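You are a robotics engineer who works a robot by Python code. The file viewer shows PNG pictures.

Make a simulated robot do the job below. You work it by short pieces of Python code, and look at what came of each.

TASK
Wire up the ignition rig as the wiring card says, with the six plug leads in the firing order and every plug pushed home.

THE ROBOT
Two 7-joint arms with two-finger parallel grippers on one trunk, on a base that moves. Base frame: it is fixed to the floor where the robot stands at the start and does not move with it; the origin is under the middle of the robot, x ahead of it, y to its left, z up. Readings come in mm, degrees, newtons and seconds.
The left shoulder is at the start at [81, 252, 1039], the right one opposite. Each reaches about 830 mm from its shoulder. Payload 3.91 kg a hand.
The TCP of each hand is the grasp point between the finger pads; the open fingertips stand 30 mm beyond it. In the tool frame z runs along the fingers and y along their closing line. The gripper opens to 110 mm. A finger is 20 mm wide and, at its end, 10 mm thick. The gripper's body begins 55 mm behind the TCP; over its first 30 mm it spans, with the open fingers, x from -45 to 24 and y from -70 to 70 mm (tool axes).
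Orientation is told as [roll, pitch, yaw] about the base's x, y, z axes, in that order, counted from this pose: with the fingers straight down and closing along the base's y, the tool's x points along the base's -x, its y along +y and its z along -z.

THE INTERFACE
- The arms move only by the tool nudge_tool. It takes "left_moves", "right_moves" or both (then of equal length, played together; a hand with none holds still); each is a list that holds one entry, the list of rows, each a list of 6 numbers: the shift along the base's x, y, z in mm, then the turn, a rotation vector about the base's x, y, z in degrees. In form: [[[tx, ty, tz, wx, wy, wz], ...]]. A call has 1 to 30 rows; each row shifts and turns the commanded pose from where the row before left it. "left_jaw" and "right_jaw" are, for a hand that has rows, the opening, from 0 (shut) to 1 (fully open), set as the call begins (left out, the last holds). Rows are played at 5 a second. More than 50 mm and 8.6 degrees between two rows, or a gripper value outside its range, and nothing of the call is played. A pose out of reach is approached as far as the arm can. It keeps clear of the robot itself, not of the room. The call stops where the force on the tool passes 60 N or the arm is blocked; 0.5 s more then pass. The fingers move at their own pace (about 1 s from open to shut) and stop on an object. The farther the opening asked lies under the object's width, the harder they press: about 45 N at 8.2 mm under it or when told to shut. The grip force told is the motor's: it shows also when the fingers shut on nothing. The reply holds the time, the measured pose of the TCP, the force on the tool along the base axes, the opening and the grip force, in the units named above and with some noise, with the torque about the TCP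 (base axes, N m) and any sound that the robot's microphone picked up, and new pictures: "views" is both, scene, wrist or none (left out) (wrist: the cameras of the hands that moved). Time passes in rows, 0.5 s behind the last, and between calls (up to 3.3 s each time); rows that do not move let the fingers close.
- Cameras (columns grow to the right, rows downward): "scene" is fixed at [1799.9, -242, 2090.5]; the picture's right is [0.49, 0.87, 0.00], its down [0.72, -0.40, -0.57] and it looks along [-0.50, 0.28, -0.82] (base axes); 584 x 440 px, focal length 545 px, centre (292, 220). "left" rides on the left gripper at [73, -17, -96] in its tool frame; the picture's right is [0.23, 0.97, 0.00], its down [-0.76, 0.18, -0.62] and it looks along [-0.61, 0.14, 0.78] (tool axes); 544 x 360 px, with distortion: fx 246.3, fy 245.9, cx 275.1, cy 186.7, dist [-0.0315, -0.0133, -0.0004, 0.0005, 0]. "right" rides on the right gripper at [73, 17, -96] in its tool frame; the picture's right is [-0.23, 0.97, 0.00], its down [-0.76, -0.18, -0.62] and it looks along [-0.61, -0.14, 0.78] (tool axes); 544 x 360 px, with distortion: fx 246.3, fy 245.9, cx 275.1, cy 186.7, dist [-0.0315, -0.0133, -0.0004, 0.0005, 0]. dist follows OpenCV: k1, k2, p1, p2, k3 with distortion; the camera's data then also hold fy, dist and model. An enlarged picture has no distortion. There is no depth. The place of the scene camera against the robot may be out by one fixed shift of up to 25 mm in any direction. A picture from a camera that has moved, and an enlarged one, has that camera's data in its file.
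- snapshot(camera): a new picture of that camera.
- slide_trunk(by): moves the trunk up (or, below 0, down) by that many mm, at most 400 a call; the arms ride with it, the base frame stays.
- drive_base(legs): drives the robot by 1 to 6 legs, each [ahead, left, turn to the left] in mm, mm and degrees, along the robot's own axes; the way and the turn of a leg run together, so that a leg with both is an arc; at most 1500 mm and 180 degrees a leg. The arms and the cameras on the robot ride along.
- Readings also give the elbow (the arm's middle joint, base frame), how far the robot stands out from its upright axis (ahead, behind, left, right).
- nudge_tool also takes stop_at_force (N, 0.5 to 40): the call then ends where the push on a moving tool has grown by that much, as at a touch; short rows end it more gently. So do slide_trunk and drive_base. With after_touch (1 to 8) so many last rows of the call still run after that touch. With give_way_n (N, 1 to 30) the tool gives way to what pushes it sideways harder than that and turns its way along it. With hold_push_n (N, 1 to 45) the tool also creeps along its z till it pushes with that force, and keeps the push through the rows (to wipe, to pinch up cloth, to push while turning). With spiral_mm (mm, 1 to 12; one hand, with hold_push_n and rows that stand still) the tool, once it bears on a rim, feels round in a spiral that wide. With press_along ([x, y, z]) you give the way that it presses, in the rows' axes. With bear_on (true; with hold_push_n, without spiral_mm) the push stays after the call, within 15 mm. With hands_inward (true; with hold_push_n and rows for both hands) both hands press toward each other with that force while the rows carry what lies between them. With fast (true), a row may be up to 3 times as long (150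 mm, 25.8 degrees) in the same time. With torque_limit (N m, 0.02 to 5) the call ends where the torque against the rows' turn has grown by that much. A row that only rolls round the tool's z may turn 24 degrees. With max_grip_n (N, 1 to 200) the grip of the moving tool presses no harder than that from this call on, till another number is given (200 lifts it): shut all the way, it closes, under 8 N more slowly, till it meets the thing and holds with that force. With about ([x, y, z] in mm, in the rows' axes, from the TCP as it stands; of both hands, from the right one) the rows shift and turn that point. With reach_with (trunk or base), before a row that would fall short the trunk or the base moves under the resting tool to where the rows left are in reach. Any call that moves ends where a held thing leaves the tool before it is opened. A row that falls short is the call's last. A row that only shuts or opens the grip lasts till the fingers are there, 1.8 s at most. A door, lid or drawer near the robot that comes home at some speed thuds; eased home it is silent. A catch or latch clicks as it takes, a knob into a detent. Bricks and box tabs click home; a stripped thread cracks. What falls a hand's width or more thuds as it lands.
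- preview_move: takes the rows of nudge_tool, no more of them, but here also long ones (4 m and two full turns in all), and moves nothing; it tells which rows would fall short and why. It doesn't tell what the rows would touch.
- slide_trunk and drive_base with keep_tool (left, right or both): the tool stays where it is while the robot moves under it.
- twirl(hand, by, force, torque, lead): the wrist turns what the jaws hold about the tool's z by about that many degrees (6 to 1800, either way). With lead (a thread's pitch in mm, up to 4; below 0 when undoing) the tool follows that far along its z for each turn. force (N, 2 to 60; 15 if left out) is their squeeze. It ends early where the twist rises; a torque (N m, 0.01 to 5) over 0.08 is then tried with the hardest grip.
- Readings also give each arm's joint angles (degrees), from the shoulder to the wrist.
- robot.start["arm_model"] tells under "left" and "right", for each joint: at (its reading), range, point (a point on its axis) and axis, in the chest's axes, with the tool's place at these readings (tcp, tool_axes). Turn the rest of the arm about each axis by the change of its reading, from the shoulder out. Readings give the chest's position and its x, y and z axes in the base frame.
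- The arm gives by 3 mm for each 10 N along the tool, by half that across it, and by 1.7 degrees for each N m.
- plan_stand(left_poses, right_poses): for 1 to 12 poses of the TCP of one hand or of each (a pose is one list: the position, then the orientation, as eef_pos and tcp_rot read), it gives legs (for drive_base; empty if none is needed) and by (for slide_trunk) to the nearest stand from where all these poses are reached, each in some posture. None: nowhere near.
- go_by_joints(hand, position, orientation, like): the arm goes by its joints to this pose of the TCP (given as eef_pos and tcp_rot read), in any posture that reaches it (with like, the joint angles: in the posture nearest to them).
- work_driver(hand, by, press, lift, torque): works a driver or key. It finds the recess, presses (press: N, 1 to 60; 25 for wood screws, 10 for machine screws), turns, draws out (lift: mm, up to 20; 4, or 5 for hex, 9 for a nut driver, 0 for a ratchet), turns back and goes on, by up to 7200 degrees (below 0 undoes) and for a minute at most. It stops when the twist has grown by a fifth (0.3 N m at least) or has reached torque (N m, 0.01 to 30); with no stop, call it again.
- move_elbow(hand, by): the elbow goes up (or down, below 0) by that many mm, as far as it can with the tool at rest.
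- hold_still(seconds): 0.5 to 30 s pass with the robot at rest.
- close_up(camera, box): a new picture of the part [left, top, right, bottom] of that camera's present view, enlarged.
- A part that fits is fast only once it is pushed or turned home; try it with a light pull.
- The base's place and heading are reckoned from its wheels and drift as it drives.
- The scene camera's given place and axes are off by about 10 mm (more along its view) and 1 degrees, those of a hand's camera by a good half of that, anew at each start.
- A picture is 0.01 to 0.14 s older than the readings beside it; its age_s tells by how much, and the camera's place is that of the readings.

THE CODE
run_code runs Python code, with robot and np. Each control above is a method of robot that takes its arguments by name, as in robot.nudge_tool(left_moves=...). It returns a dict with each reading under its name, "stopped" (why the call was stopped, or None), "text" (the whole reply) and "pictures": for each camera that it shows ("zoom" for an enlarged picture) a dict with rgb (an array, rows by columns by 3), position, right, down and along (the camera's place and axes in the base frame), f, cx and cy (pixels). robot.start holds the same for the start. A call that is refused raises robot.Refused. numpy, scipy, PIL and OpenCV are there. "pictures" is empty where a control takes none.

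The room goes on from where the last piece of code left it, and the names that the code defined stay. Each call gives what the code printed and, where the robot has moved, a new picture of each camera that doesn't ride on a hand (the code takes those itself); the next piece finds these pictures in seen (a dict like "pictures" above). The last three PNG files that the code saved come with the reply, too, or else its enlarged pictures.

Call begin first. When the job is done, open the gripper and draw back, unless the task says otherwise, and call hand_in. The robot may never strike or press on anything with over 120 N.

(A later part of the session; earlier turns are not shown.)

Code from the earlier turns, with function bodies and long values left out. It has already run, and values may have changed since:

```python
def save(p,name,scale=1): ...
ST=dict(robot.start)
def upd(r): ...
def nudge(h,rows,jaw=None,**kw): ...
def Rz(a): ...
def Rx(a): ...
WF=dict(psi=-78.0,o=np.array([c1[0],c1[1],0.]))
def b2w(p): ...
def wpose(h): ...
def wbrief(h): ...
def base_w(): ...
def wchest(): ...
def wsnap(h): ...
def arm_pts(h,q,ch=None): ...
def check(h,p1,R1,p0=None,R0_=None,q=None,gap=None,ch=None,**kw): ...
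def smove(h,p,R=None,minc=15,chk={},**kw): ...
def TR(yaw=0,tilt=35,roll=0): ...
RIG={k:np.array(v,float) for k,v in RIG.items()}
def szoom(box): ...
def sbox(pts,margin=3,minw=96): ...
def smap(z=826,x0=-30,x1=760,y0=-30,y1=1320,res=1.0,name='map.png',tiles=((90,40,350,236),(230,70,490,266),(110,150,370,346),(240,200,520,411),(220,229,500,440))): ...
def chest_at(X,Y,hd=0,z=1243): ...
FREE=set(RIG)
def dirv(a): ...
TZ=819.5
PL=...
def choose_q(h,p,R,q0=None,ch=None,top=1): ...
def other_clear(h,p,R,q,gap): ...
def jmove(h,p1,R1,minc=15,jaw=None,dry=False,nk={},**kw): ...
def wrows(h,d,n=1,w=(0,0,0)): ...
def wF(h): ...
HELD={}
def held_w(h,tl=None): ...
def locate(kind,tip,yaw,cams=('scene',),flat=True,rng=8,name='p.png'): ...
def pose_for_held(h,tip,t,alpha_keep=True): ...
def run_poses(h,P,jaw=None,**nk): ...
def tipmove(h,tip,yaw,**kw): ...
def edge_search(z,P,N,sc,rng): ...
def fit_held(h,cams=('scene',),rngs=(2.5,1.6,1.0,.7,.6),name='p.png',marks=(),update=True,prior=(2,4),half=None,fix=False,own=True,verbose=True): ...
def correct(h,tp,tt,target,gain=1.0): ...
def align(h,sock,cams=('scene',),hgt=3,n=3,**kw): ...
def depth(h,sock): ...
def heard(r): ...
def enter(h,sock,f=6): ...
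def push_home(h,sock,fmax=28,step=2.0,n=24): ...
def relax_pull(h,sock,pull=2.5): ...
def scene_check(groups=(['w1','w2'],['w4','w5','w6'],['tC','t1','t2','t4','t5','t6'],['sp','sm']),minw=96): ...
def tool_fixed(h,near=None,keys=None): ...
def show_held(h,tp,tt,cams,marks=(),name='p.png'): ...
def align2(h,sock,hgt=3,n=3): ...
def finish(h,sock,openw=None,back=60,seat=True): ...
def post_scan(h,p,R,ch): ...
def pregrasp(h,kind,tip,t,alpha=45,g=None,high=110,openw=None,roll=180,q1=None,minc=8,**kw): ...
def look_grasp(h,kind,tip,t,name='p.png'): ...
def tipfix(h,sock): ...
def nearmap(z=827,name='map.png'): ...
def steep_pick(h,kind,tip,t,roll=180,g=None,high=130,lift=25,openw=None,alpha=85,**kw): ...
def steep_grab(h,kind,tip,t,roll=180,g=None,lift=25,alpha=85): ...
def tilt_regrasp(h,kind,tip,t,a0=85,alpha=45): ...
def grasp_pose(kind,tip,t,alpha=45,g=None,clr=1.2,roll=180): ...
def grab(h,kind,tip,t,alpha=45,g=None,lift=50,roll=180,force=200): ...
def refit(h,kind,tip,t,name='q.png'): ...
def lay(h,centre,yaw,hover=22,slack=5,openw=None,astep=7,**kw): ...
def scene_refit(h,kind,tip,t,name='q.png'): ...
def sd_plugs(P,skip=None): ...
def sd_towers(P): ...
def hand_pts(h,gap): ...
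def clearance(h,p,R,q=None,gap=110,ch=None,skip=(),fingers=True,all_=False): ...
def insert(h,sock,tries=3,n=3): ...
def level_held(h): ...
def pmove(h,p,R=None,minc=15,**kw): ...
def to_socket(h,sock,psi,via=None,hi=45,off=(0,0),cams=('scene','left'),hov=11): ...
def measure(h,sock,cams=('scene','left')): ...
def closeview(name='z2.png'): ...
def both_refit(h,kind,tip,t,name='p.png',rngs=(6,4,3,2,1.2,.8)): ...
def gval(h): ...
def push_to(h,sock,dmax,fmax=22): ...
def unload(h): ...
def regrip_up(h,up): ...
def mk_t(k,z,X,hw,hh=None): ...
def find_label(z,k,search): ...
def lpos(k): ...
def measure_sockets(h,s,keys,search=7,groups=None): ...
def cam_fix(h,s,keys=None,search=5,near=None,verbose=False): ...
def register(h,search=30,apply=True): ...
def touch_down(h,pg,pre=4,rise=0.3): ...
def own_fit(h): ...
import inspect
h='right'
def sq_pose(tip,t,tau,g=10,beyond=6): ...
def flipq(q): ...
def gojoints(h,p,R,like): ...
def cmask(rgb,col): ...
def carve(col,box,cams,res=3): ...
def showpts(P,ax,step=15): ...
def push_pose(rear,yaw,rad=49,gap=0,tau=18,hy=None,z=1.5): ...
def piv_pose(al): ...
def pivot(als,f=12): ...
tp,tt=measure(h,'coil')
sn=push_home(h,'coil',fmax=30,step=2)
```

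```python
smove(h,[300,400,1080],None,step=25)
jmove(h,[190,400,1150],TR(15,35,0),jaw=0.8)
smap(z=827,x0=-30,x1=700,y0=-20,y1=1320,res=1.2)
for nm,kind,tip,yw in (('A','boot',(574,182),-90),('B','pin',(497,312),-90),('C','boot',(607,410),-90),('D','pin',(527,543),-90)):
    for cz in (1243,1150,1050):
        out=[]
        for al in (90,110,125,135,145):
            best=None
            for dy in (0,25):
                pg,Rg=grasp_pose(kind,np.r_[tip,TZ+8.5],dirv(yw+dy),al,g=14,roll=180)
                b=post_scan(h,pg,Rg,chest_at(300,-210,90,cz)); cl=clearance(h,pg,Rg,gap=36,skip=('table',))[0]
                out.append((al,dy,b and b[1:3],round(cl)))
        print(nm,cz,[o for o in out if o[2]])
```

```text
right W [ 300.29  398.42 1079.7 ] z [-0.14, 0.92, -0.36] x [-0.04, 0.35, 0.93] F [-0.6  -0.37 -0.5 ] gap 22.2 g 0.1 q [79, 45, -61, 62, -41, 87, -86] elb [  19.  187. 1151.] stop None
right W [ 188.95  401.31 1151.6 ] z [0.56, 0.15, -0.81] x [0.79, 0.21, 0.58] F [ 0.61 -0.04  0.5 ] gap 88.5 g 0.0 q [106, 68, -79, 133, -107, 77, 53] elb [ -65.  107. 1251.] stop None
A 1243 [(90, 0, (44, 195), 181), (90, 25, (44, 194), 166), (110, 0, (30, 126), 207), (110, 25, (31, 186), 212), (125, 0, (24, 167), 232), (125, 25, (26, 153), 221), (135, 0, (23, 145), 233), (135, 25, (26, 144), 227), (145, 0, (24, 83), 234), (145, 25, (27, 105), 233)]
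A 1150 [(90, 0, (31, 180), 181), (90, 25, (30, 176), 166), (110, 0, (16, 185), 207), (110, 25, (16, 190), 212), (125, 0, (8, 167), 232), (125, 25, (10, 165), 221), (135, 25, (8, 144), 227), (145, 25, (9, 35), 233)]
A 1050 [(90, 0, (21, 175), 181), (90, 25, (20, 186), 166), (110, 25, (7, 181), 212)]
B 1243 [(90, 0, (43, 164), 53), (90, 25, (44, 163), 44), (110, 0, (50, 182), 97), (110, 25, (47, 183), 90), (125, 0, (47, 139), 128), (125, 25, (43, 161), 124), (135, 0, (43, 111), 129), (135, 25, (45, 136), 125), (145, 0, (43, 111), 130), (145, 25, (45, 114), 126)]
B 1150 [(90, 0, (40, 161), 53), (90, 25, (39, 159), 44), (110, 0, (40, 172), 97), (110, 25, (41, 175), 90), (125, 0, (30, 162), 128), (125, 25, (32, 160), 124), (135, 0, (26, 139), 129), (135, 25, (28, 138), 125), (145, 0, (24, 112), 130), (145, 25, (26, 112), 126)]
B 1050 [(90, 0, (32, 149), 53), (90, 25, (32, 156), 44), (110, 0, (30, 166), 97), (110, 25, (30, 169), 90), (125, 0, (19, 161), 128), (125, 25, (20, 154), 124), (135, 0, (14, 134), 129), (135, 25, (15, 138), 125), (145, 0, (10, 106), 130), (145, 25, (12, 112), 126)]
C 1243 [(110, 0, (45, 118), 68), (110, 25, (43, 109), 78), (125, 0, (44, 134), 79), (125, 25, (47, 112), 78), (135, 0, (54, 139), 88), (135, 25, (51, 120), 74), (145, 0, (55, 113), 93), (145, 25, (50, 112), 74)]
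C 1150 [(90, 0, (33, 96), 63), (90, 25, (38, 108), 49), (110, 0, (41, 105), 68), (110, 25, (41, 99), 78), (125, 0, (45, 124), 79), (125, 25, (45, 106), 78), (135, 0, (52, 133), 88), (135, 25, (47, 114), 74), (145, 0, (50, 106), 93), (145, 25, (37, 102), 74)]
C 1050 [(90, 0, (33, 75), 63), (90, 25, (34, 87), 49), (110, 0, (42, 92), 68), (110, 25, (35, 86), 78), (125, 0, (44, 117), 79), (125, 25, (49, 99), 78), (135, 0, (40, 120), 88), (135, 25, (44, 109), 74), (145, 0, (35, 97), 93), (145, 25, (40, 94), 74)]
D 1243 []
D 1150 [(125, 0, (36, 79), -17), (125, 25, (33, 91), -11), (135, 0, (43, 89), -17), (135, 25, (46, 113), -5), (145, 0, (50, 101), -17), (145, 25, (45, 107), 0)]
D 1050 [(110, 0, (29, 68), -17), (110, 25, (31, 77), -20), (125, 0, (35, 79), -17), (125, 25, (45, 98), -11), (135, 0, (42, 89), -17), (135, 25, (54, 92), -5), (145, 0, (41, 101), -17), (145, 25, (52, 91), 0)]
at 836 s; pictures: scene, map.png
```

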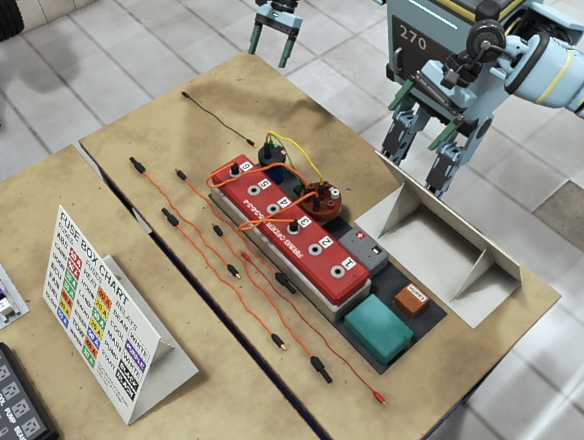

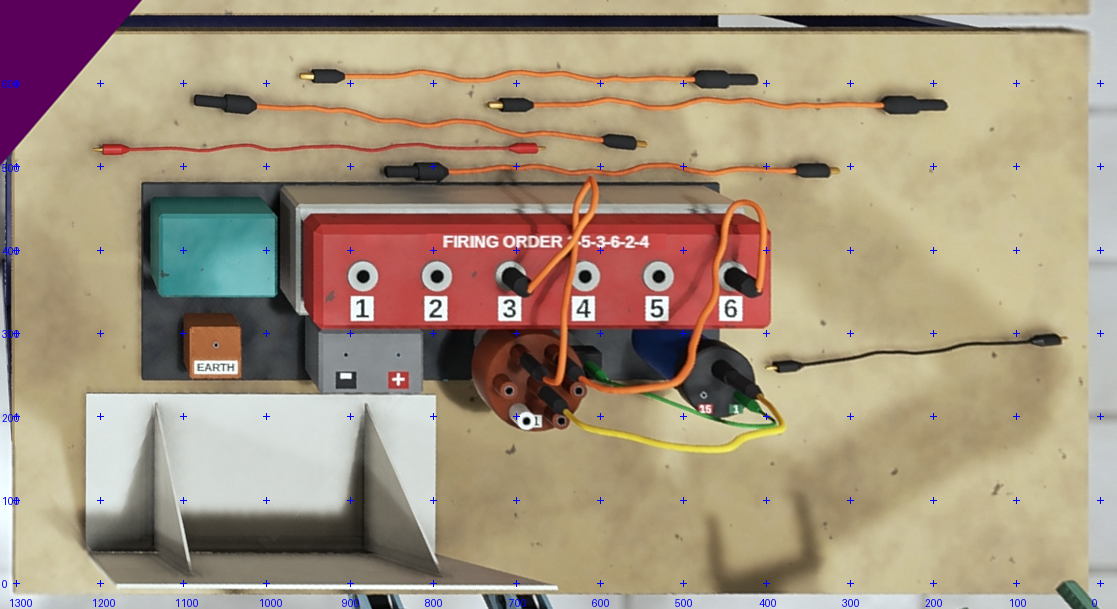

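```python
for X in (480,520,560,590):
    for cz in (1243,1150,1080):
        pg,Rg=grasp_pose('pin',np.array([X,300,828.]),dirv(0),45,g=11)
        print(X,cz,post_scan(h,pg,Rg,chest_at(-232,520,0,cz)))
print([l for l in robot.hold_still(seconds=.5)['text'].split('\n') if 'stand' in l or 'chest' in l or 'trunk' in l or 'base' in l])
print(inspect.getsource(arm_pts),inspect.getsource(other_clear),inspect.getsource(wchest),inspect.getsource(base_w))
print(wchest())
```

```text
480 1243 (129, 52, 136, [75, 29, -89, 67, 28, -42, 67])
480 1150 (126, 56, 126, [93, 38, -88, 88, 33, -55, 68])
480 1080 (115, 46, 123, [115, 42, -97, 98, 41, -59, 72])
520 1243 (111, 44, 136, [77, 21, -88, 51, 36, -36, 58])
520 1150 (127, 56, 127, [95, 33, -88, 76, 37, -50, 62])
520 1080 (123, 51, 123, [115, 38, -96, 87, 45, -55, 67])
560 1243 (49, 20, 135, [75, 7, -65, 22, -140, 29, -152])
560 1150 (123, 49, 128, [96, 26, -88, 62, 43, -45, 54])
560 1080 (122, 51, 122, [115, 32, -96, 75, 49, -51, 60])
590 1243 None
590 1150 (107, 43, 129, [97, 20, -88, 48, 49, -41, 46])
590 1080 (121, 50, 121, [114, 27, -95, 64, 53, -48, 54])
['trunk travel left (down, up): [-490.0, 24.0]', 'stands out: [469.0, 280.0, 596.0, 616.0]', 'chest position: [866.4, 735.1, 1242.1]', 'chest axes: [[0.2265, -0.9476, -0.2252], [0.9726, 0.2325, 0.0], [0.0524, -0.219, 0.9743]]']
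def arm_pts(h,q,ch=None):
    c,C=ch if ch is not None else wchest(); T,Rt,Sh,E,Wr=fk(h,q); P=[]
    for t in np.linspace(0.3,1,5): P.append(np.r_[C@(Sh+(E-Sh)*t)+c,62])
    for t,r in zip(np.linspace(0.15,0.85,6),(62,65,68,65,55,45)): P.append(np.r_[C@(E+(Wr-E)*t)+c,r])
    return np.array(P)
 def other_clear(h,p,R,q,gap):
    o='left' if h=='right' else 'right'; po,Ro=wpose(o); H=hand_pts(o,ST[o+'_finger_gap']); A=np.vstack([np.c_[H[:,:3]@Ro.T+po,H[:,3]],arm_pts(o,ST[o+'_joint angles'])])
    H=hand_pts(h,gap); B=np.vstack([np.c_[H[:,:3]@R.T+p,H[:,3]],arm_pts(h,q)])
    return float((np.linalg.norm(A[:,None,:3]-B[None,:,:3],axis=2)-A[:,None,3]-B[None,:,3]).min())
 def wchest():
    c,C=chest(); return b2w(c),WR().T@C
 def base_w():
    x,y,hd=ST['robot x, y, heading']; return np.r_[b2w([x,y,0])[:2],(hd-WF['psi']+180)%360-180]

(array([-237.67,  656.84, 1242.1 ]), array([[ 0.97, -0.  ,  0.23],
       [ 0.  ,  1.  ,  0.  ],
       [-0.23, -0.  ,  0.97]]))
at 836 s; pictures: scene
```

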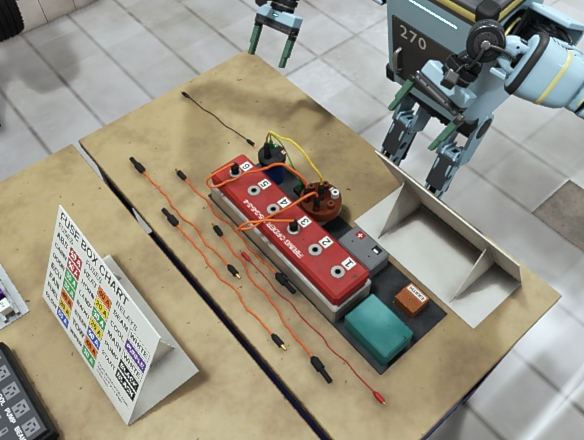

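```python
print(b2w([0,0,0]),-WF['psi'])
def drive_path(pts):
    """pts: list of (X,Y,heading); straight leg then a turn for each"""
    for X,Y,hd in pts:
        bw=base_w(); d=Rz(-bw[2])@np.array([X-bw[0],Y-bw[1],0]); t=(hd-bw[2]+180)%360-180; legs=[]
        if np.linalg.norm(d)>2: legs.append([float(d[0]),float(d[1]),0])
        if abs(t)>0.3: legs.append([0,0,float(t)])
        if legs:
            r=upd(robot.drive_base(legs=legs)); print('base',base_w(),'stop',r['stopped'],heard(r))
            if r['stopped']: raise RuntimeError(r['stopped'])
drive_path([(-340,654,0),(-340,-340,90),(300,-340,90),(300,-232,90)])
wbrief('right'); wbrief('left'); save(wsnap('right'),'r.png',2); save(wsnap('left'),'l.png',2)
```

```text
[ 277.48 -355.9     0.  ] 76.6478639586114
base [-342.94  656.74   -0.25] stop None []
base [-332.07 -353.16   90.95] stop None []
base [ 304.2  -341.18   90.05] stop None []
base [ 299.09 -236.26   89.95] stop None []
right W [ 554.88  198.83 1151.5 ] z [-0.15, 0.56, -0.81] x [-0.21, 0.79, 0.58] F [0.05 1.53 0.6 ] gap 88.5 g 0.0 q [106, 68, -79, 133, -107, 77, 52] elb [ 852.  -52. 1250.] stop None
left W [  62.94  194.73 1269.8 ] z [0.17, 0.55, -0.82] x [-0.1, 0.84, 0.54] F [-0.37  0.19 -0.3 ] gap 109.8 g 0.1 q [132, 62, -87, 124, 92, -82, -112] elb [-227.  -45. 1328.] stop None
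at 859 s; pictures: scene, r.png, l.png
```

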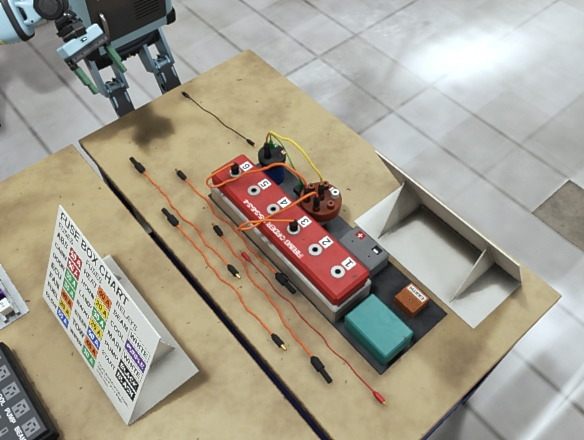

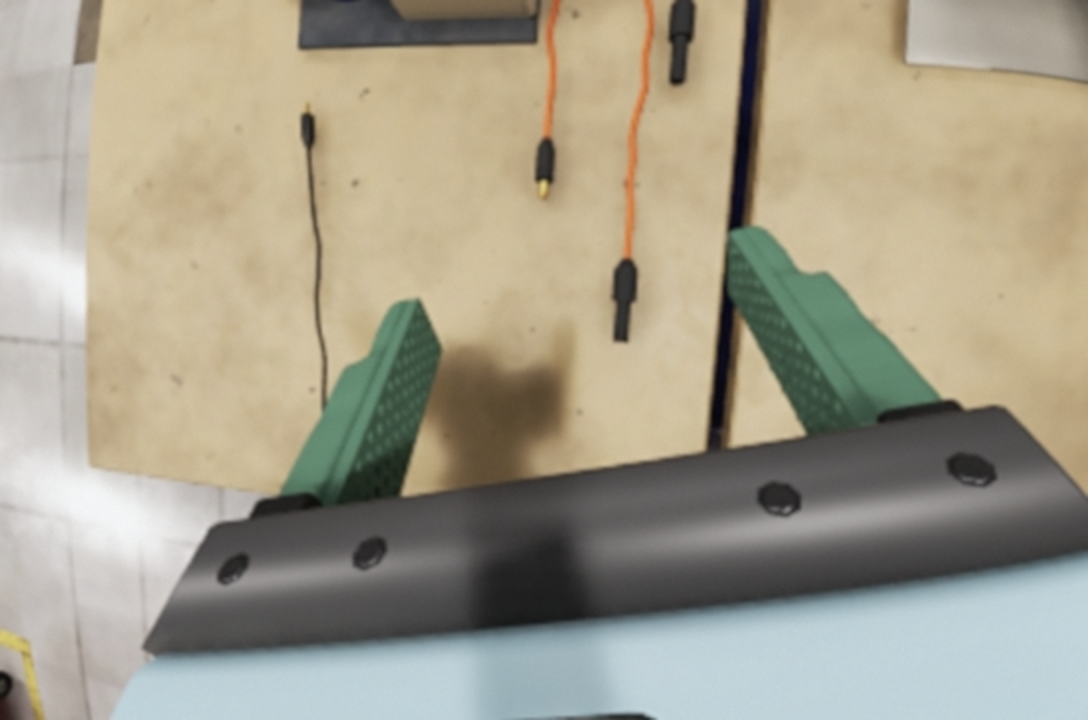

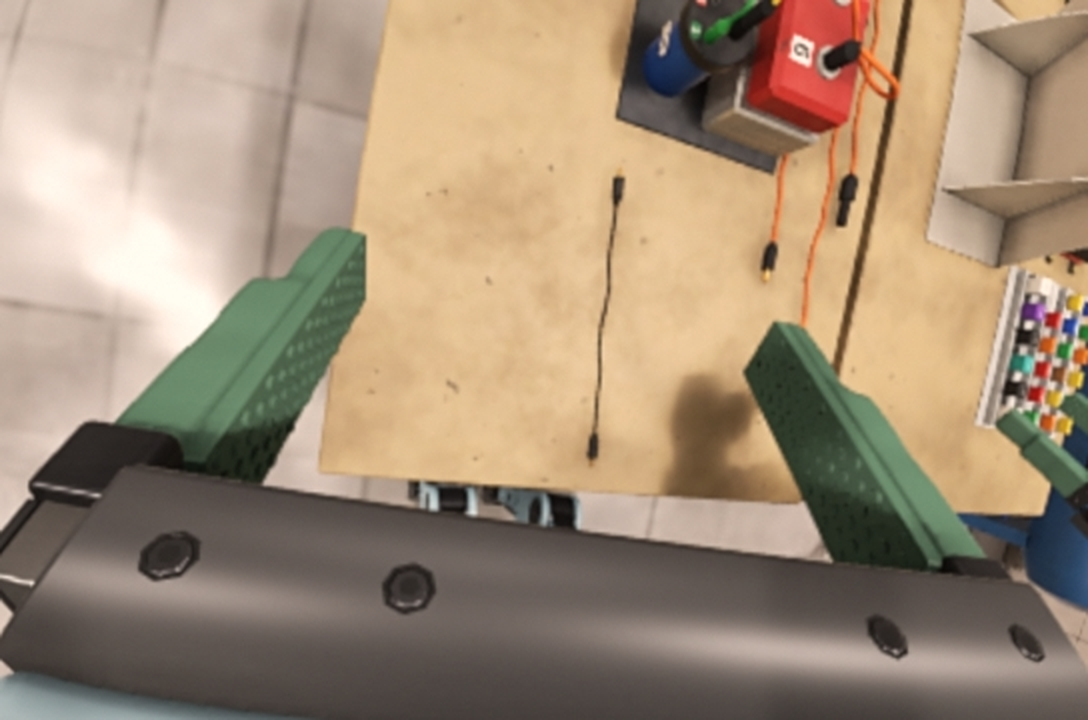

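```python
jmove(h,[400,380,1150],TR(100,50,0))
print(register(h)); print(base_w()); save(wsnap('right'),'r.png',2)
```

```text
right W [ 400.54  379.97 1152.8 ] z [-0.13, 0.75, -0.65] x [-0.11, 0.64, 0.76] F [-0.62 -0.88  0.  ] gap 88.5 g 0.1 q [103, 31, -84, 98, -132, 70, 63] elb [ 698.   97. 1240.] stop None
reg right 3 dx,dy,dpsi,dz [-8.34  4.68 -0.17  0.48] res 0.13
reg right 8 dx,dy,dpsi,dz [-0.02 -0.26  0.04  0.85] res 0.18
[-0.02 -0.26  0.04  0.85]
[ 309.38 -240.73   90.08]
at 861 s; pictures: scene, r.png
```

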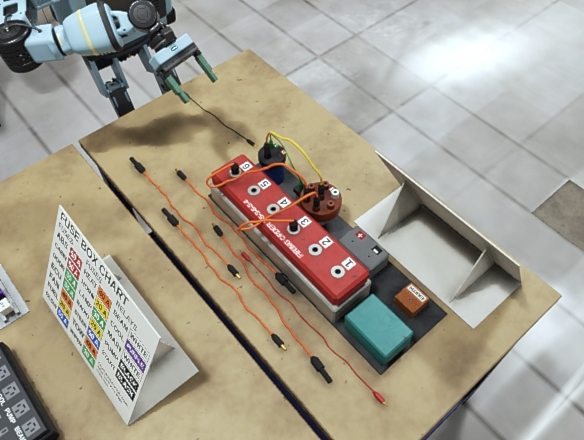

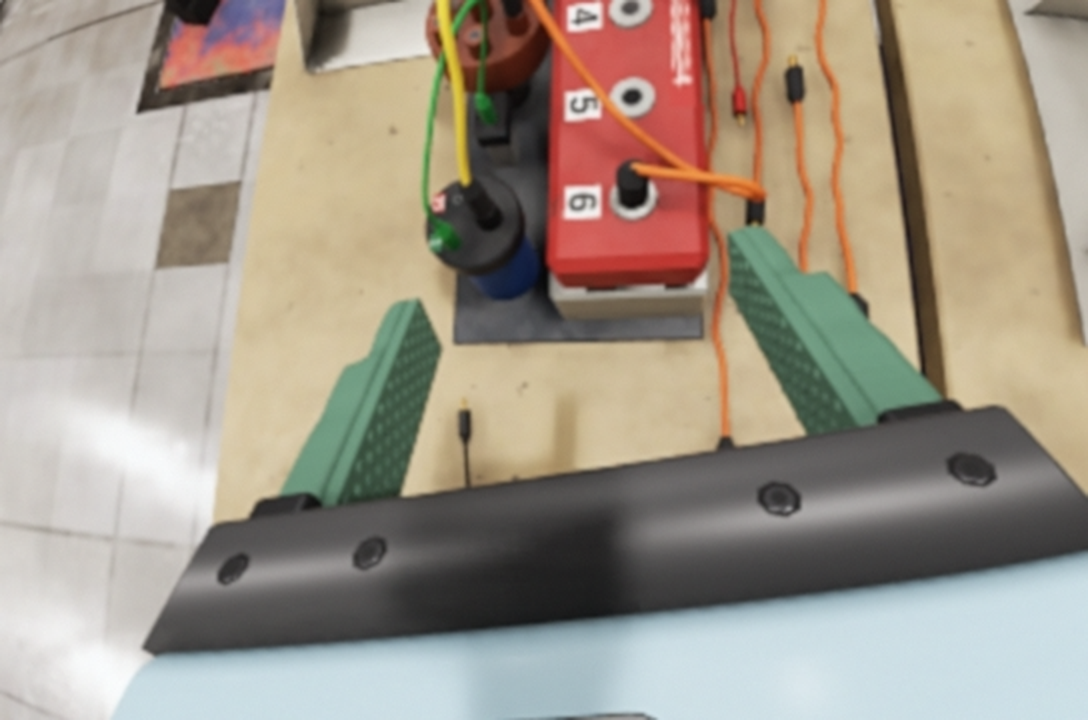

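```python
tipK,tK=locate('lt',[260,400],95,cams=('scene',))
pg,Rg=grasp_pose('lt',tipK,tK,80,g=11,roll=180)
print(jmove(h,pg+[0,-20,130],Rg,dry=True,gap=26), clearance(h,pg,Rg,gap=26,all_=True))
```

```text
lt tip [258.24 402.04 826.  ] yaw 94.9 pitch 0.0 [(104, 98)]
{'ok': True, 'clear': (123.8, 'coil', [-10.0, 23.0, 30.0]), 'other': 139, 'margin': 15, 'jump': 9, 'q1': [94, -8, -86, 44, -107, 80, -132], 'n': 25}
{'ok': True, 'clear': (123.8, 'coil', [-10.0, 23.0, 30.0]), 'other': 139, 'margin': 15, 'jump': 9, 'q1': [94, -8, -86, 44, -107, 80, -132], 'n': 25} [(1.2, 'table', [10.0, -13.0, 30.0]), (83.1, 'coil', [-45.0, -20.0, -55.0]), (92.6, 'engine', [-24.0, -70.0, -55.0])]
at 861 s; pictures: p.png
```

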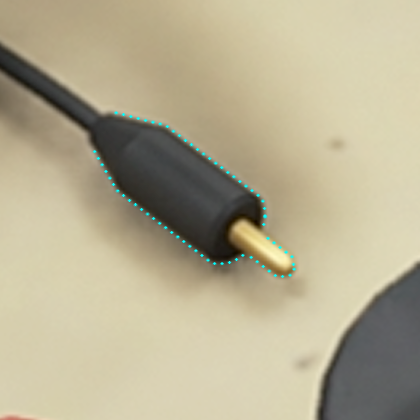

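```python
r=upd(robot.slide_trunk(by=-90)); print(r['stopped'],wchest()[0]); wbrief('right'); wbrief('left')
tipK,tK=pregrasp(h,'lt',tipK,tK,alpha=75,g=11,high=120,roll=180)
grab(h,'lt',tipK,tK,alpha=75,g=11,lift=60)
save(wsnap(h),'r.png',2); z=szoom(sbox(np.array([[200,250,820],[320,420,900.]]))); save(z,'z2.png',1.5)
```

```text
None [ 311.93 -190.99 1145.5 ]
right W [ 409.21  377.02 1061.9 ] z [-0.14, 0.75, -0.64] x [-0.12, 0.63, 0.76] F [ 0.78 -0.18 -0.3 ] gap 88.5 g 0.0 q [98, 28, -58, 108, -143, 88, 53] elb [ 694.  125. 1053.] stop None
left W [  71.12  189.77 1179.8 ] z [0.17, 0.54, -0.82] x [-0.1, 0.84, 0.54] F [-0.61  0.45 -0.8 ] gap 109.8 g 0.0 q [116, 56, -44, 130, 89, -105, -108] elb [-204.   31. 1153.] stop None
grasp clearance (91.0, 'coil', [-45.0, -20.0, -55.0])
right W [261.78 371.69 969.4 ] z [-0.03, 0.26, -0.97] x [0.08, -0.96, -0.26] F [-0.35 -0.64 -0.2 ] gap 25.5 g 0.0 q [117, 0, -87, 64, -104, 84, -120] elb [ 533.  160. 1139.] stop None
right W [262.36 371.97 875.2 ] z [-0.02, 0.26, -0.97] x [0.08, -0.96, -0.26] F [0.24 0.15 0.3 ] gap 25.5 g 0.0 q [109, -1, -92, 61, -109, 77, -119] elb [ 524.  158. 1092.] stop None
lateral -2.1 dz -1.9 dyaw 0.6 [(105, 97)]
touch True [-1.27  1.29 -0.77] F [0.  0.  0.3]
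closed gap 11.5 g 44.6 [-22.21   0.    32.29] [-0.97  0.    0.26]
gap 11.5
at 876 s; pictures: scene, p.png, r.png, z2.png
```

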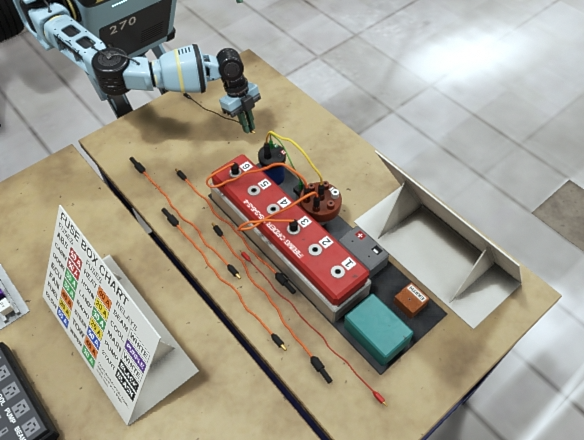

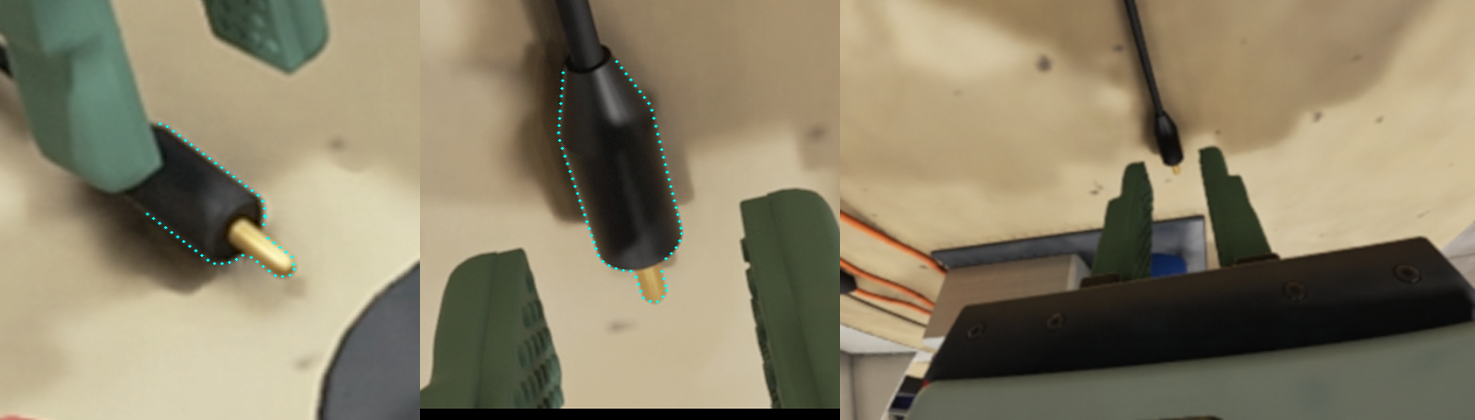

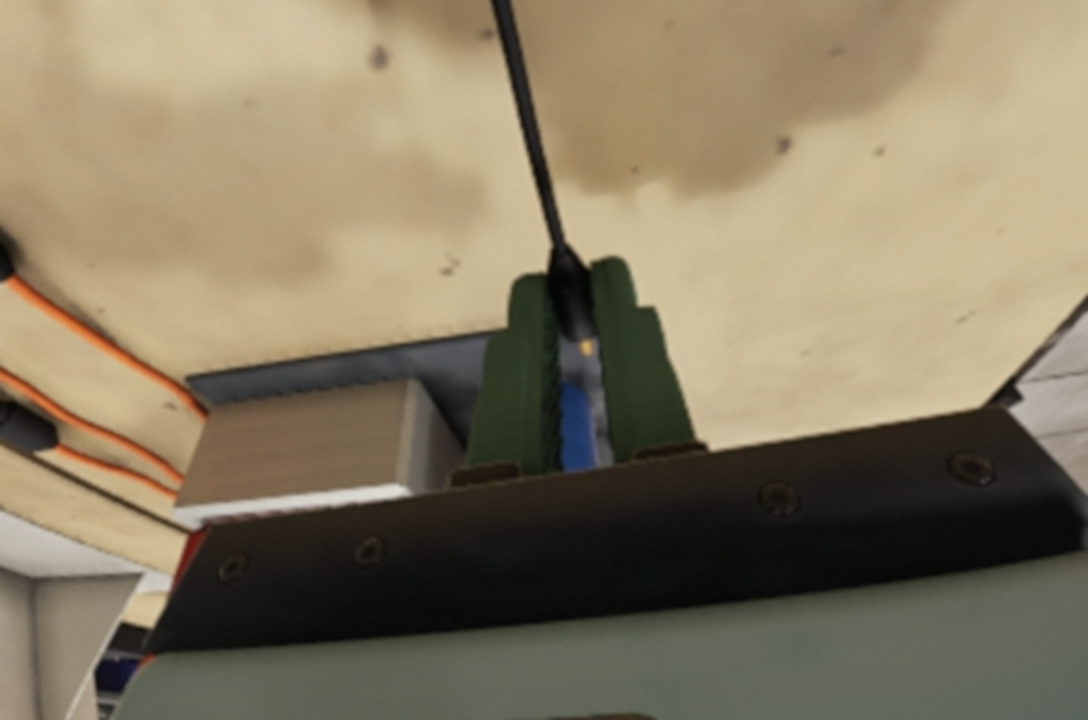

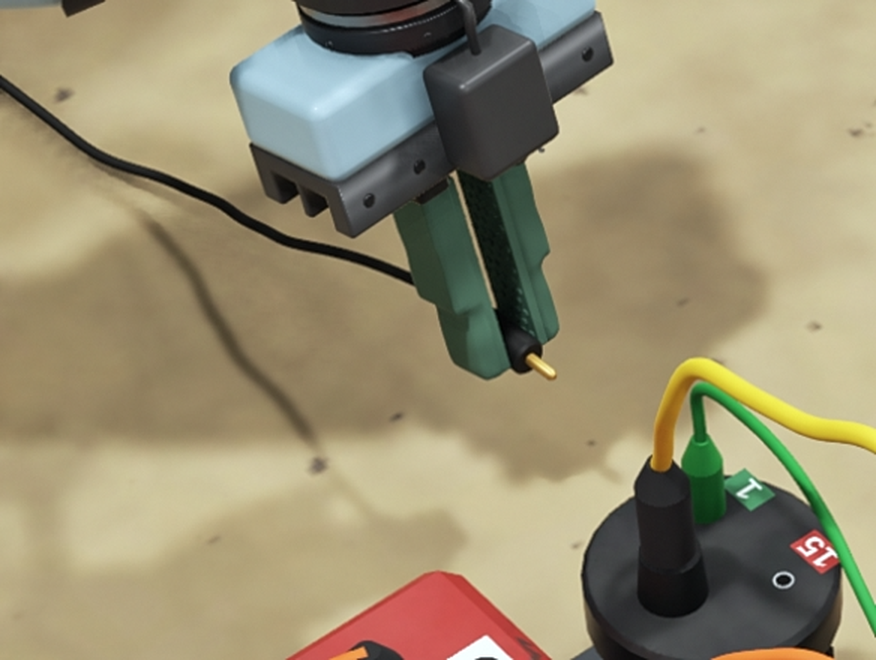

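```python
def carry(h,c,yaw,z,**kw):
    k=HELD[h]['kind']; t2=dirv(yaw); tip2=np.r_[np.array(c)+(PL[k]['front']+PL[k]['bl']/2)*t2[:2],TZ+PL[k]['r']+z]
    p1,R1=pose_for_held(h,tip2,t2); kw.setdefault('step',25); kw.setdefault('astep',6); kw.setdefault('minc',8); return smove(h,p1,R1,**kw)
carry(h,(450,335),95,50)
save(wsnap(h),'r.png',2)
```

```text
right W [449.23 327.86 900.8 ] z [-0.02, 0.26, -0.97] x [0.08, -0.96, -0.26] F [ 0.97  0.18 -0.6 ] gap 11.5 g 45.2 q [112, 33, -92, 98, -108, 79, -118] elb [ 722.  123. 1108.] stop None
at 878 s; pictures: scene, r.png
```

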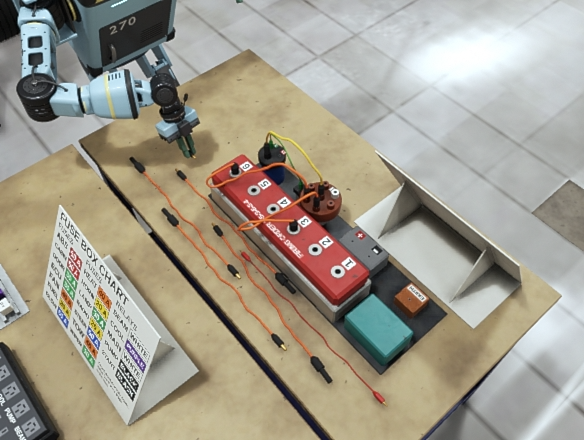

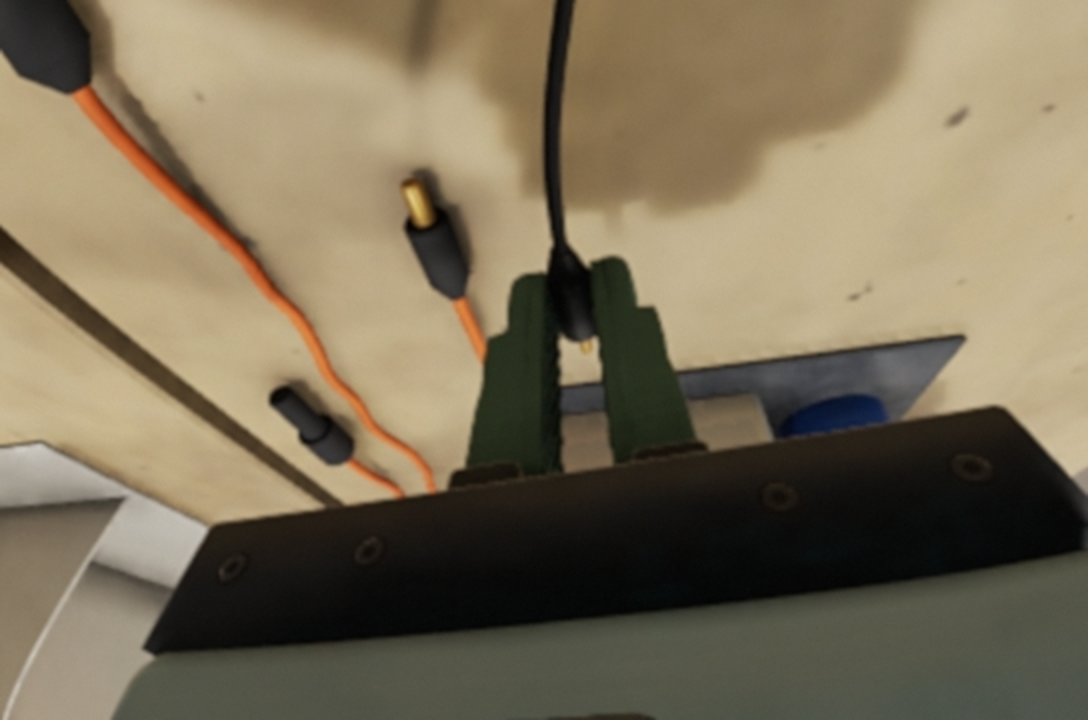

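```python
carry(h,(530,210),40,45); carry(h,(570,75),0,35)
tipK,tK=lay(h,(580,68),-2,openw=26)
nudge(h,wrows(h,[0,0,90],3)+[[0]*6]); wbrief(h)
def endmap(name='map.png'): smap(z=827,x0=-30,x1=700,y0=-20,y1=820,res=0.85,name=name)
jmove(h,[500,250,1040],TR(90,0,0)); endmap()
```

```text
right W [524.61 207.12 898.9 ] z [0.19, 0.16, -0.97] x [-0.74, -0.63, -0.25] F [0.38 0.32 0.  ] gap 11.4 g 44.7 q [108, 46, -90, 123, -110, 97, -53] elb [ 779.   78. 1094.] stop None
right W [563.21  74.99 886.7 ] z [0.26, 0.0, -0.97] x [-0.97, 0.0, -0.26] F [ 0.13 -0.34 -0.4 ] gap 11.4 g 45.1 q [101, 56, -90, 143, -106, 105, -2] elb [ 819.   35. 1080.] stop None
right W [573.67  66.58 871.5 ] z [0.25, -0.01, -0.97] x [-0.97, 0.03, -0.25] F [-0.22 -0.05  0.2 ] gap 11.4 g 44.7 q [99, 58, -91, 144, -108, 103, -2] elb [ 826.   23. 1076.] stop None
touch True [-0.08  0.1   1.44] F [-0.34 -0.13  0.  ]
refit [601.65  67.45 825.99] -0.9 [(100, 83)]
right W [571.03  69.76 883.8 ] z [0.25, -0.01, -0.97] x [-0.97, 0.03, -0.25] F [-0.65 -0.15 -0.1 ] gap 26.4 g 0.0 q [101, 58, -90, 144, -106, 104, -2] elb [ 831.   24. 1081.] stop None
right W [ 500.89  249.57 1042.  ] z [-0.0, -0.0, -1.0] x [0.0, 1.0, -0.0] F [0.26 0.25 0.  ] gap 26.4 g 0.1 q [122, 42, -81, 105, -82, 101, 65] elb [ 759.   98. 1168.] stop None
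at 891 s; pictures: scene, q.png, map.png
```

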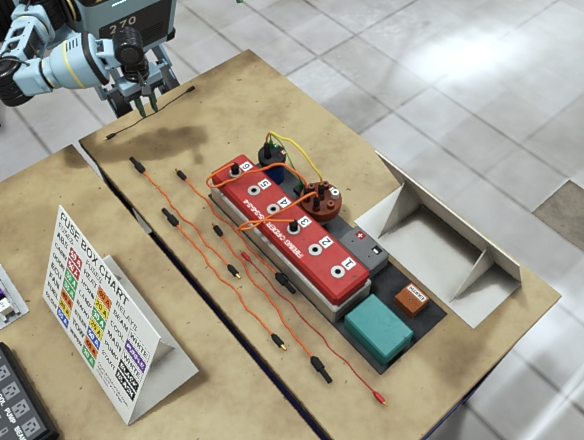

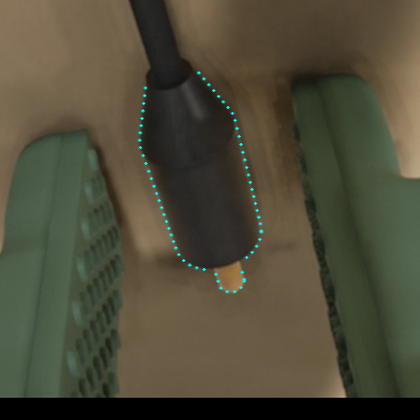

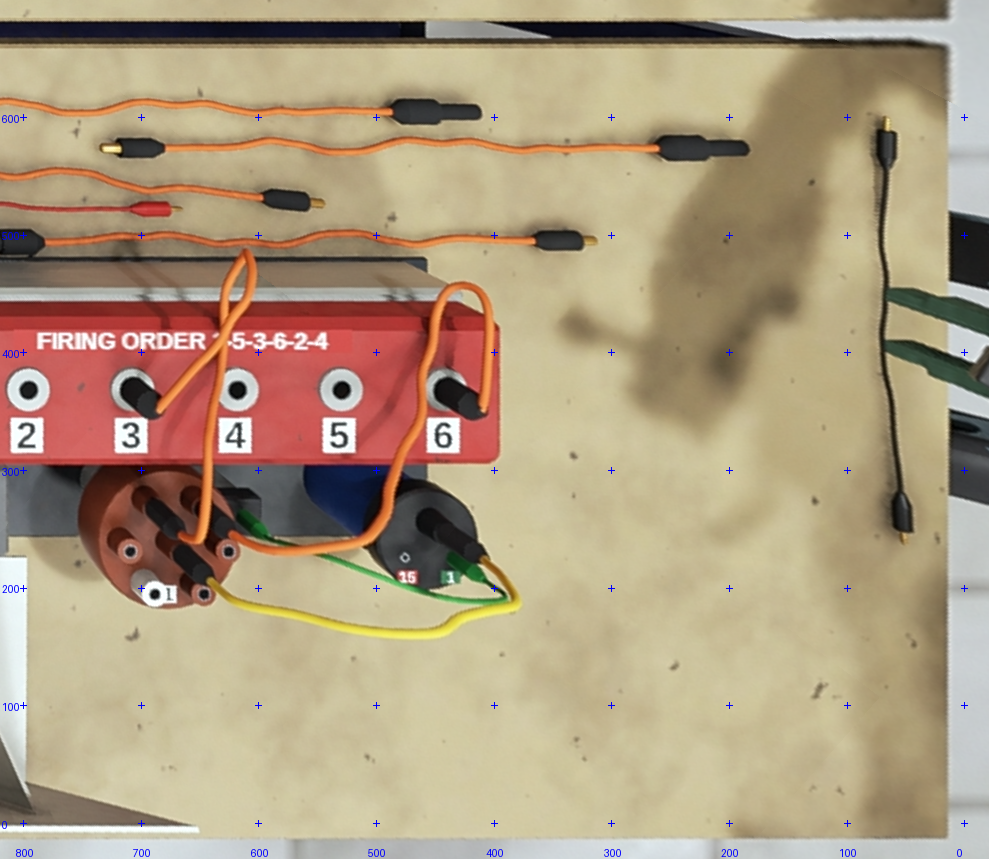

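```python
p,R=wpose('left'); print(jmove('left',[-150,170,1200],TR(80,45,0),dry=True)); jmove('left',[-150,170,1200],TR(80,45,0))
def hpose(h,c,yaw,beta=0):
    k=HELD[h]['kind']; _,R=pose_for_held(h,np.zeros(3),dirv(yaw)); R=Rx(beta)@R; H=HELD[h]
    return np.array(c,float)-R@(H['tip']-H['t']*(PL[k]['front']+PL[k]['bl']/2)),R
def chain(h,poses,verbose=True,q=None,start=None):
    p0,Ra=start or wpose(h); q=np.array(ST[h+'_joint angles']) if q is None else q; ok=True
    for p1,R1 in poses:
        c=check(h,p1,R1,p0,Ra,q,gap=20)
        if verbose or not c['ok']: print(np.round(p1),c)
        if 'q' not in c: return False
        ok&=bool(c['ok']); q=c['q']; p0,Ra=p1,R1
    return ok
tipB,tB=locate('pin',[497,312],-90,cams=('scene',))
pg,Rg=grasp_pose('pin',tipB,tB,100,g=14); HELD[h]=dict(kind='pin',tip=Rg.T@(tipB-pg),t=Rg.T@tB)
qg=choose_q(h,pg,Rg); print(qg.round())
WP=[((505,230,880),-85,0),((530,200,1050),-45,25),((540,230,1250),0,50),((480,300,1335),0,65),((130,365,1335),0,75),((150,365,1270),0,70),((270,365,1170),0,55),((420,365,1030),0,35),((520,365,910),0,12),((565,365,850),0,0)]
print(chain(h,[hpose(h,*w) for w in WP],q=qg,start=(pg+[0,0,10],Rg))); del HELD[h]
```

```text
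{'ok': True, 'clear': (284.9, 'table', 'arm'), 'other': 324, 'margin': 8, 'jump': 25, 'q1': [118, 97, -52, 120, 98, -80, -163], 'n': 7}
{'ok': True, 'clear': (284.9, 'table', 'arm'), 'other': 324, 'margin': 8, 'jump': 25, 'q1': [118, 97, -52, 120, 98, -80, -163], 'n': 7}
left W [-150.33  169.28 1199.6 ] z [0.13, 0.7, -0.71] x [0.12, 0.7, 0.71] F [-0.06  0.63 -0.3 ] gap 109.8 g 0.0 q [107, 99, -42, 120, 100, -78, -164] elb [-272. -200. 1165.] stop None
pin tip [496.14 315.55 827.97] yaw -90.1 pitch -0.1 [(127, 125)]
[ 106.   35.  -92.   90. -107.   77.   58.]
[505. 225. 904.] {'ok': np.True_, 'clear': (19.6, 'table', [-10.0, -20.0, 30.0]), 'margin': 23.7, 'jump': 7, 'q': array([ 111.,   48.,  -91.,  120., -106.,   83.,   68.])}
[ 534.  187. 1070.] {'ok': np.True_, 'clear': (69.3, 'table', [-10.0, -20.0, 30.0]), 'margin': 3.7, 'jump': 5, 'q': array([145.,  64., -99., 140., -99.,  77.,  33.])}
[ 545.  212. 1265.] {'ok': np.True_, 'clear': (232.2, 'table', [-10.0, -20.0, 30.0]), 'margin': 4.4, 'jump': 10, 'q': array([160.,  61., -86., 126., -90.,  81., -26.])}
[ 485.  278. 1345.] {'ok': np.True_, 'clear': (306.2, 'card2', [-10.0, -20.0, 30.0]), 'margin': 14.0, 'jump': 4, 'q': array([ 147.,   45.,  -70.,  113., -110.,   85.,  -27.])}
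[ 135.  342. 1341.] {'ok': np.True_, 'clear': (311.4, 'card2', 'arm'), 'margin': 10.2, 'jump': 6, 'q': array([ 152.,  -13.,  -88.,   64., -127.,   73.,  -12.])}
[ 155.  342. 1278.] {'ok': np.True_, 'clear': (313.4, 'table', 'arm'), 'margin': 12.0, 'jump': 4, 'q': array([ 144.,   -8.,  -85.,   74., -132.,   78.,   -9.])}
[ 275.  345. 1184.] {'ok': np.True_, 'clear': (234.2, 'plugs', [-10.0, -20.0, 30.0]), 'margin': 18.3, 'jump': 5, 'q': array([ 129.,   12.,  -77.,   97., -129.,   86.,  -12.])}
[ 425.  351. 1050.] {'ok': np.True_, 'clear': (128.3, 'engine', [-10.0, 20.0, 30.0]), 'margin': 26.7, 'jump': 3, 'q': array([ 125.,   36.,  -89.,  106., -112.,   73.,  -19.])}
[525. 360. 933.] {'ok': np.True_, 'clear': (79.2, 'table', [-10.0, -20.0, 30.0]), 'margin': 39.4, 'jump': 4, 'q': array([ 123.,   42., -103.,   90.,  -87.,   66.,  -43.])}
[570. 365. 874.] {'ok': np.True_, 'clear': (23.2, 'table', [-10.0, -10.0, 30.0]), 'margin': 39.9, 'jump': 6, 'q': array([ 119.,   39., -107.,   75.,  -76.,   70.,  -57.])}
True
at 893 s; pictures: scene, p.png
```

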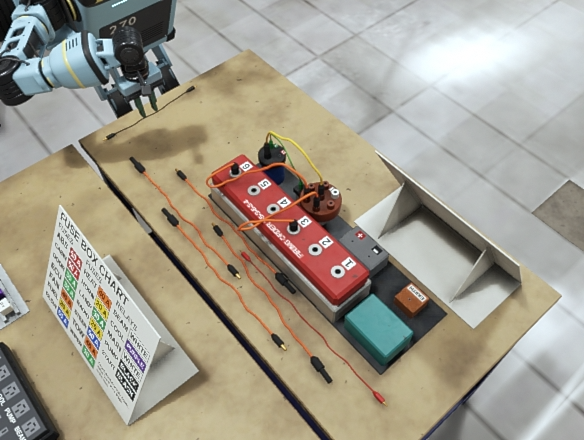

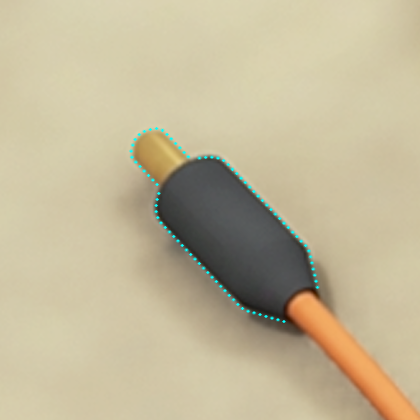

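```python
tipA,tA=locate('boot',[574,182],-90,cams=('scene',))
def hpose(h,c,yaw,beta=0,gam=0):
    k=HELD[h]['kind']; _,R=pose_for_held(h,np.zeros(3),dirv(yaw)); R=Rz(gam)@Rx(beta)@R; H=HELD[h]
    return np.array(c,float)-R@(H['tip']-H['t']*(PL[k]['front']+PL[k]['bl']/2)),R
def chain(h,poses,verbose=True,q=None,start=None,ch=None):
    p0,Ra=start or wpose(h); q=np.array(ST[h+'_joint angles']) if q is None else q; ok=True
    for p1,R1 in poses:
        c=check(h,p1,R1,p0,Ra,q,gap=20,ch=ch)
        if verbose or not c['ok']: print(np.round(p1),{k:(v.tolist() if k=='q' else v) for k,v in c.items()})
        if 'q' not in c: return False
        ok&=bool(c['ok']); q=c['q']; p0,Ra=p1,R1
    return ok
ch=chest_at(260,-340,90,1145)
for al,roll in ((90,180),(90,0)):
    pg,Rg=grasp_pose('boot',tipA,tA,al,g=15,roll=roll); HELD[h]=dict(kind='boot',tip=Rg.T@(tipA-pg),t=Rg.T@tA); print(HELD[h])
    print(post_scan(h,pg,Rg,ch))
    for c in ((585,130,1340),(450,130,1200),(250,130,1000),(90,130,850)):
        print(c,[(be,(lambda b:b and b[1])(post_scan(h,*[(p,Rx(be)@Rg) for p in [np.array(c,float)]][0],ch))) for be in (0,20,40,60,80)])
del HELD[h]
```

```text
boot tip [575.3  191.79 830.42] yaw -90.1 pitch -0.1 [(181, 151)]
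{'kind': 'boot', 'tip': array([-51.  ,   0.  ,  20.28]), 't': array([-1.,  0.,  0.])}
(102, 41, 189, [113, 42, -106, 76, -86, 74, 34])
(585, 130, 1340) [(0, None), (20, 12), (40, 23), (60, 29), (80, 16)]
(450, 130, 1200) [(0, 14), (20, 17), (40, 23), (60, 9), (80, None)]
(250, 130, 1000) [(0, 32), (20, 34), (40, 29), (60, 23), (80, 22)]
(90, 130, 850) [(0, None), (20, 7), (40, 8), (60, 8), (80, 8)]
{'kind': 'boot', 'tip': array([51.  , -0.  , 20.28]), 't': array([ 1., -0.,  0.])}
(102, 41, 189, [113, 42, -106, 76, 94, -74, 34])
(585, 130, 1340) [(0, None), (20, 12), (40, 23), (60, 29), (80, 16)]
(450, 130, 1200) [(0, 14), (20, 17), (40, 23), (60, 9), (80, None)]
(250, 130, 1000) [(0, 32), (20, 34), (40, 29), (60, 23), (80, 22)]
(90, 130, 850) [(0, None), (20, 7), (40, 8), (60, 8), (80, 8)]
at 893 s; pictures: p.png
```

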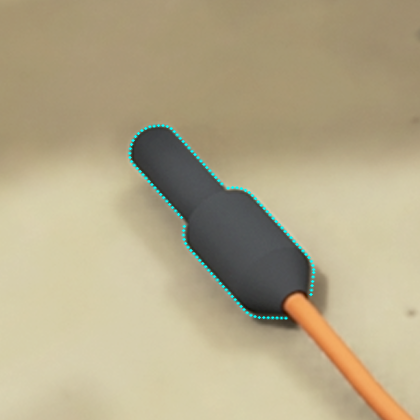

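```python
drive_path([(190,-335,90)])
jmove(h,[400,330,1130],TR(95,55,0)); register(h,search=20); print(base_w())
pg,Rg=grasp_pose('boot',tipA,tA,95,g=15,roll=0); HELD[h]=dict(kind='boot',tip=Rg.T@(tipA-pg),t=Rg.T@tA)
qg=choose_q(h,pg,Rg); print(qg.round())
WPA=[((578,170,930),-100,0),((582,140,1100),-140,25),((585,135,1250),-180,45),((585,135,1345),-180,55),((480,135,1290),-180,50),((330,135,1160),-180,35),((180,135,1000),-180,18),((75,135,860),-180,0)]
print(chain(h,[hpose(h,*w) for w in WPA],q=qg,start=(pg+[0,0,10],Rg))); del HELD[h]
```

```text
base [ 193.68 -329.21   90.08] stop None []
right W [ 399.59  329.97 1132.1 ] z [-0.07, 0.82, -0.58] x [-0.05, 0.57, 0.82] F [ 0.58  0.28 -0.2 ] gap 26.4 g 0.0 q [124, 44, -81, 101, -127, 70, 58] elb [ 653.   -6. 1172.] stop None
reg right 3 dx,dy,dpsi,dz [-1.99  0.15  0.1  -0.14] res 0.12
reg right 8 dx,dy,dpsi,dz [-0.2   0.24  0.11 -0.49] res 0.13
[ 192.24 -329.11   89.87]
[ 105.   55.  -89.   84.  -98.   77. -150.]
[578. 167. 951.] {'ok': np.True_, 'clear': (29.1, 'table', [10.0, -20.0, 30.0]), 'margin': 26.5, 'jump': 5, 'q': [121.0, 67.0, -94.0, 105.0, -92.0, 86.0, -132.0]}
[ 580.  130. 1118.] {'ok': np.True_, 'clear': (116.7, 'table', [10.0, -20.0, 30.0]), 'margin': 3.2, 'jump': 17, 'q': [155.0, 77.0, -103.0, 122.0, -93.0, 88.0, -85.0]}
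[ 582.  120. 1265.] {'ok': np.True_, 'clear': (278.3, 'table', [10.0, -20.0, 30.0]), 'margin': 2.6, 'jump': 17, 'q': [163.0, 74.0, -89.0, 117.0, -93.0, 94.0, -46.0]}
[ 582.  118. 1357.] {'ok': np.True_, 'clear': (338.1, 'card2', [-10.0, 20.0, 30.0]), 'margin': 2.1, 'jump': 12, 'q': [159.0, 68.0, -74.0, 109.0, -97.0, 99.0, -50.0]}
[ 477.  119. 1303.] {'ok': np.True_, 'clear': (363.4, 'table', 'arm'), 'margin': 11.8, 'jump': 4, 'q': [157.0, 58.0, -78.0, 119.0, -95.0, 100.0, -30.0]}
[ 327.  123. 1177.] {'ok': np.True_, 'clear': (321.0, 'table', [10.0, -20.0, 30.0]), 'margin': 11.2, 'jump': 4, 'q': [159.0, 35.0, -98.0, 121.0, -87.0, 89.0, -5.0]}
[ 177.  129. 1020.] {'ok': np.True_, 'clear': (165.0, 'table', [10.0, -20.0, 30.0]), 'margin': 10.5, 'jump': 4, 'q': [137.0, 8.0, -99.0, 103.0, -90.0, 86.0, 5.0]}
[ 72. 135. 881.] {'ok': np.True_, 'clear': (30.7, 'table', [10.0, -10.0, 30.0]), 'margin': 11.6, 'jump': 7, 'q': [114.0, -11.0, -98.0, 69.0, -91.0, 87.0, -10.0]}
True
at 897 s; pictures: scene, 2453_zoom.png, 2454_zoom.png, 2455_zoom.png
```

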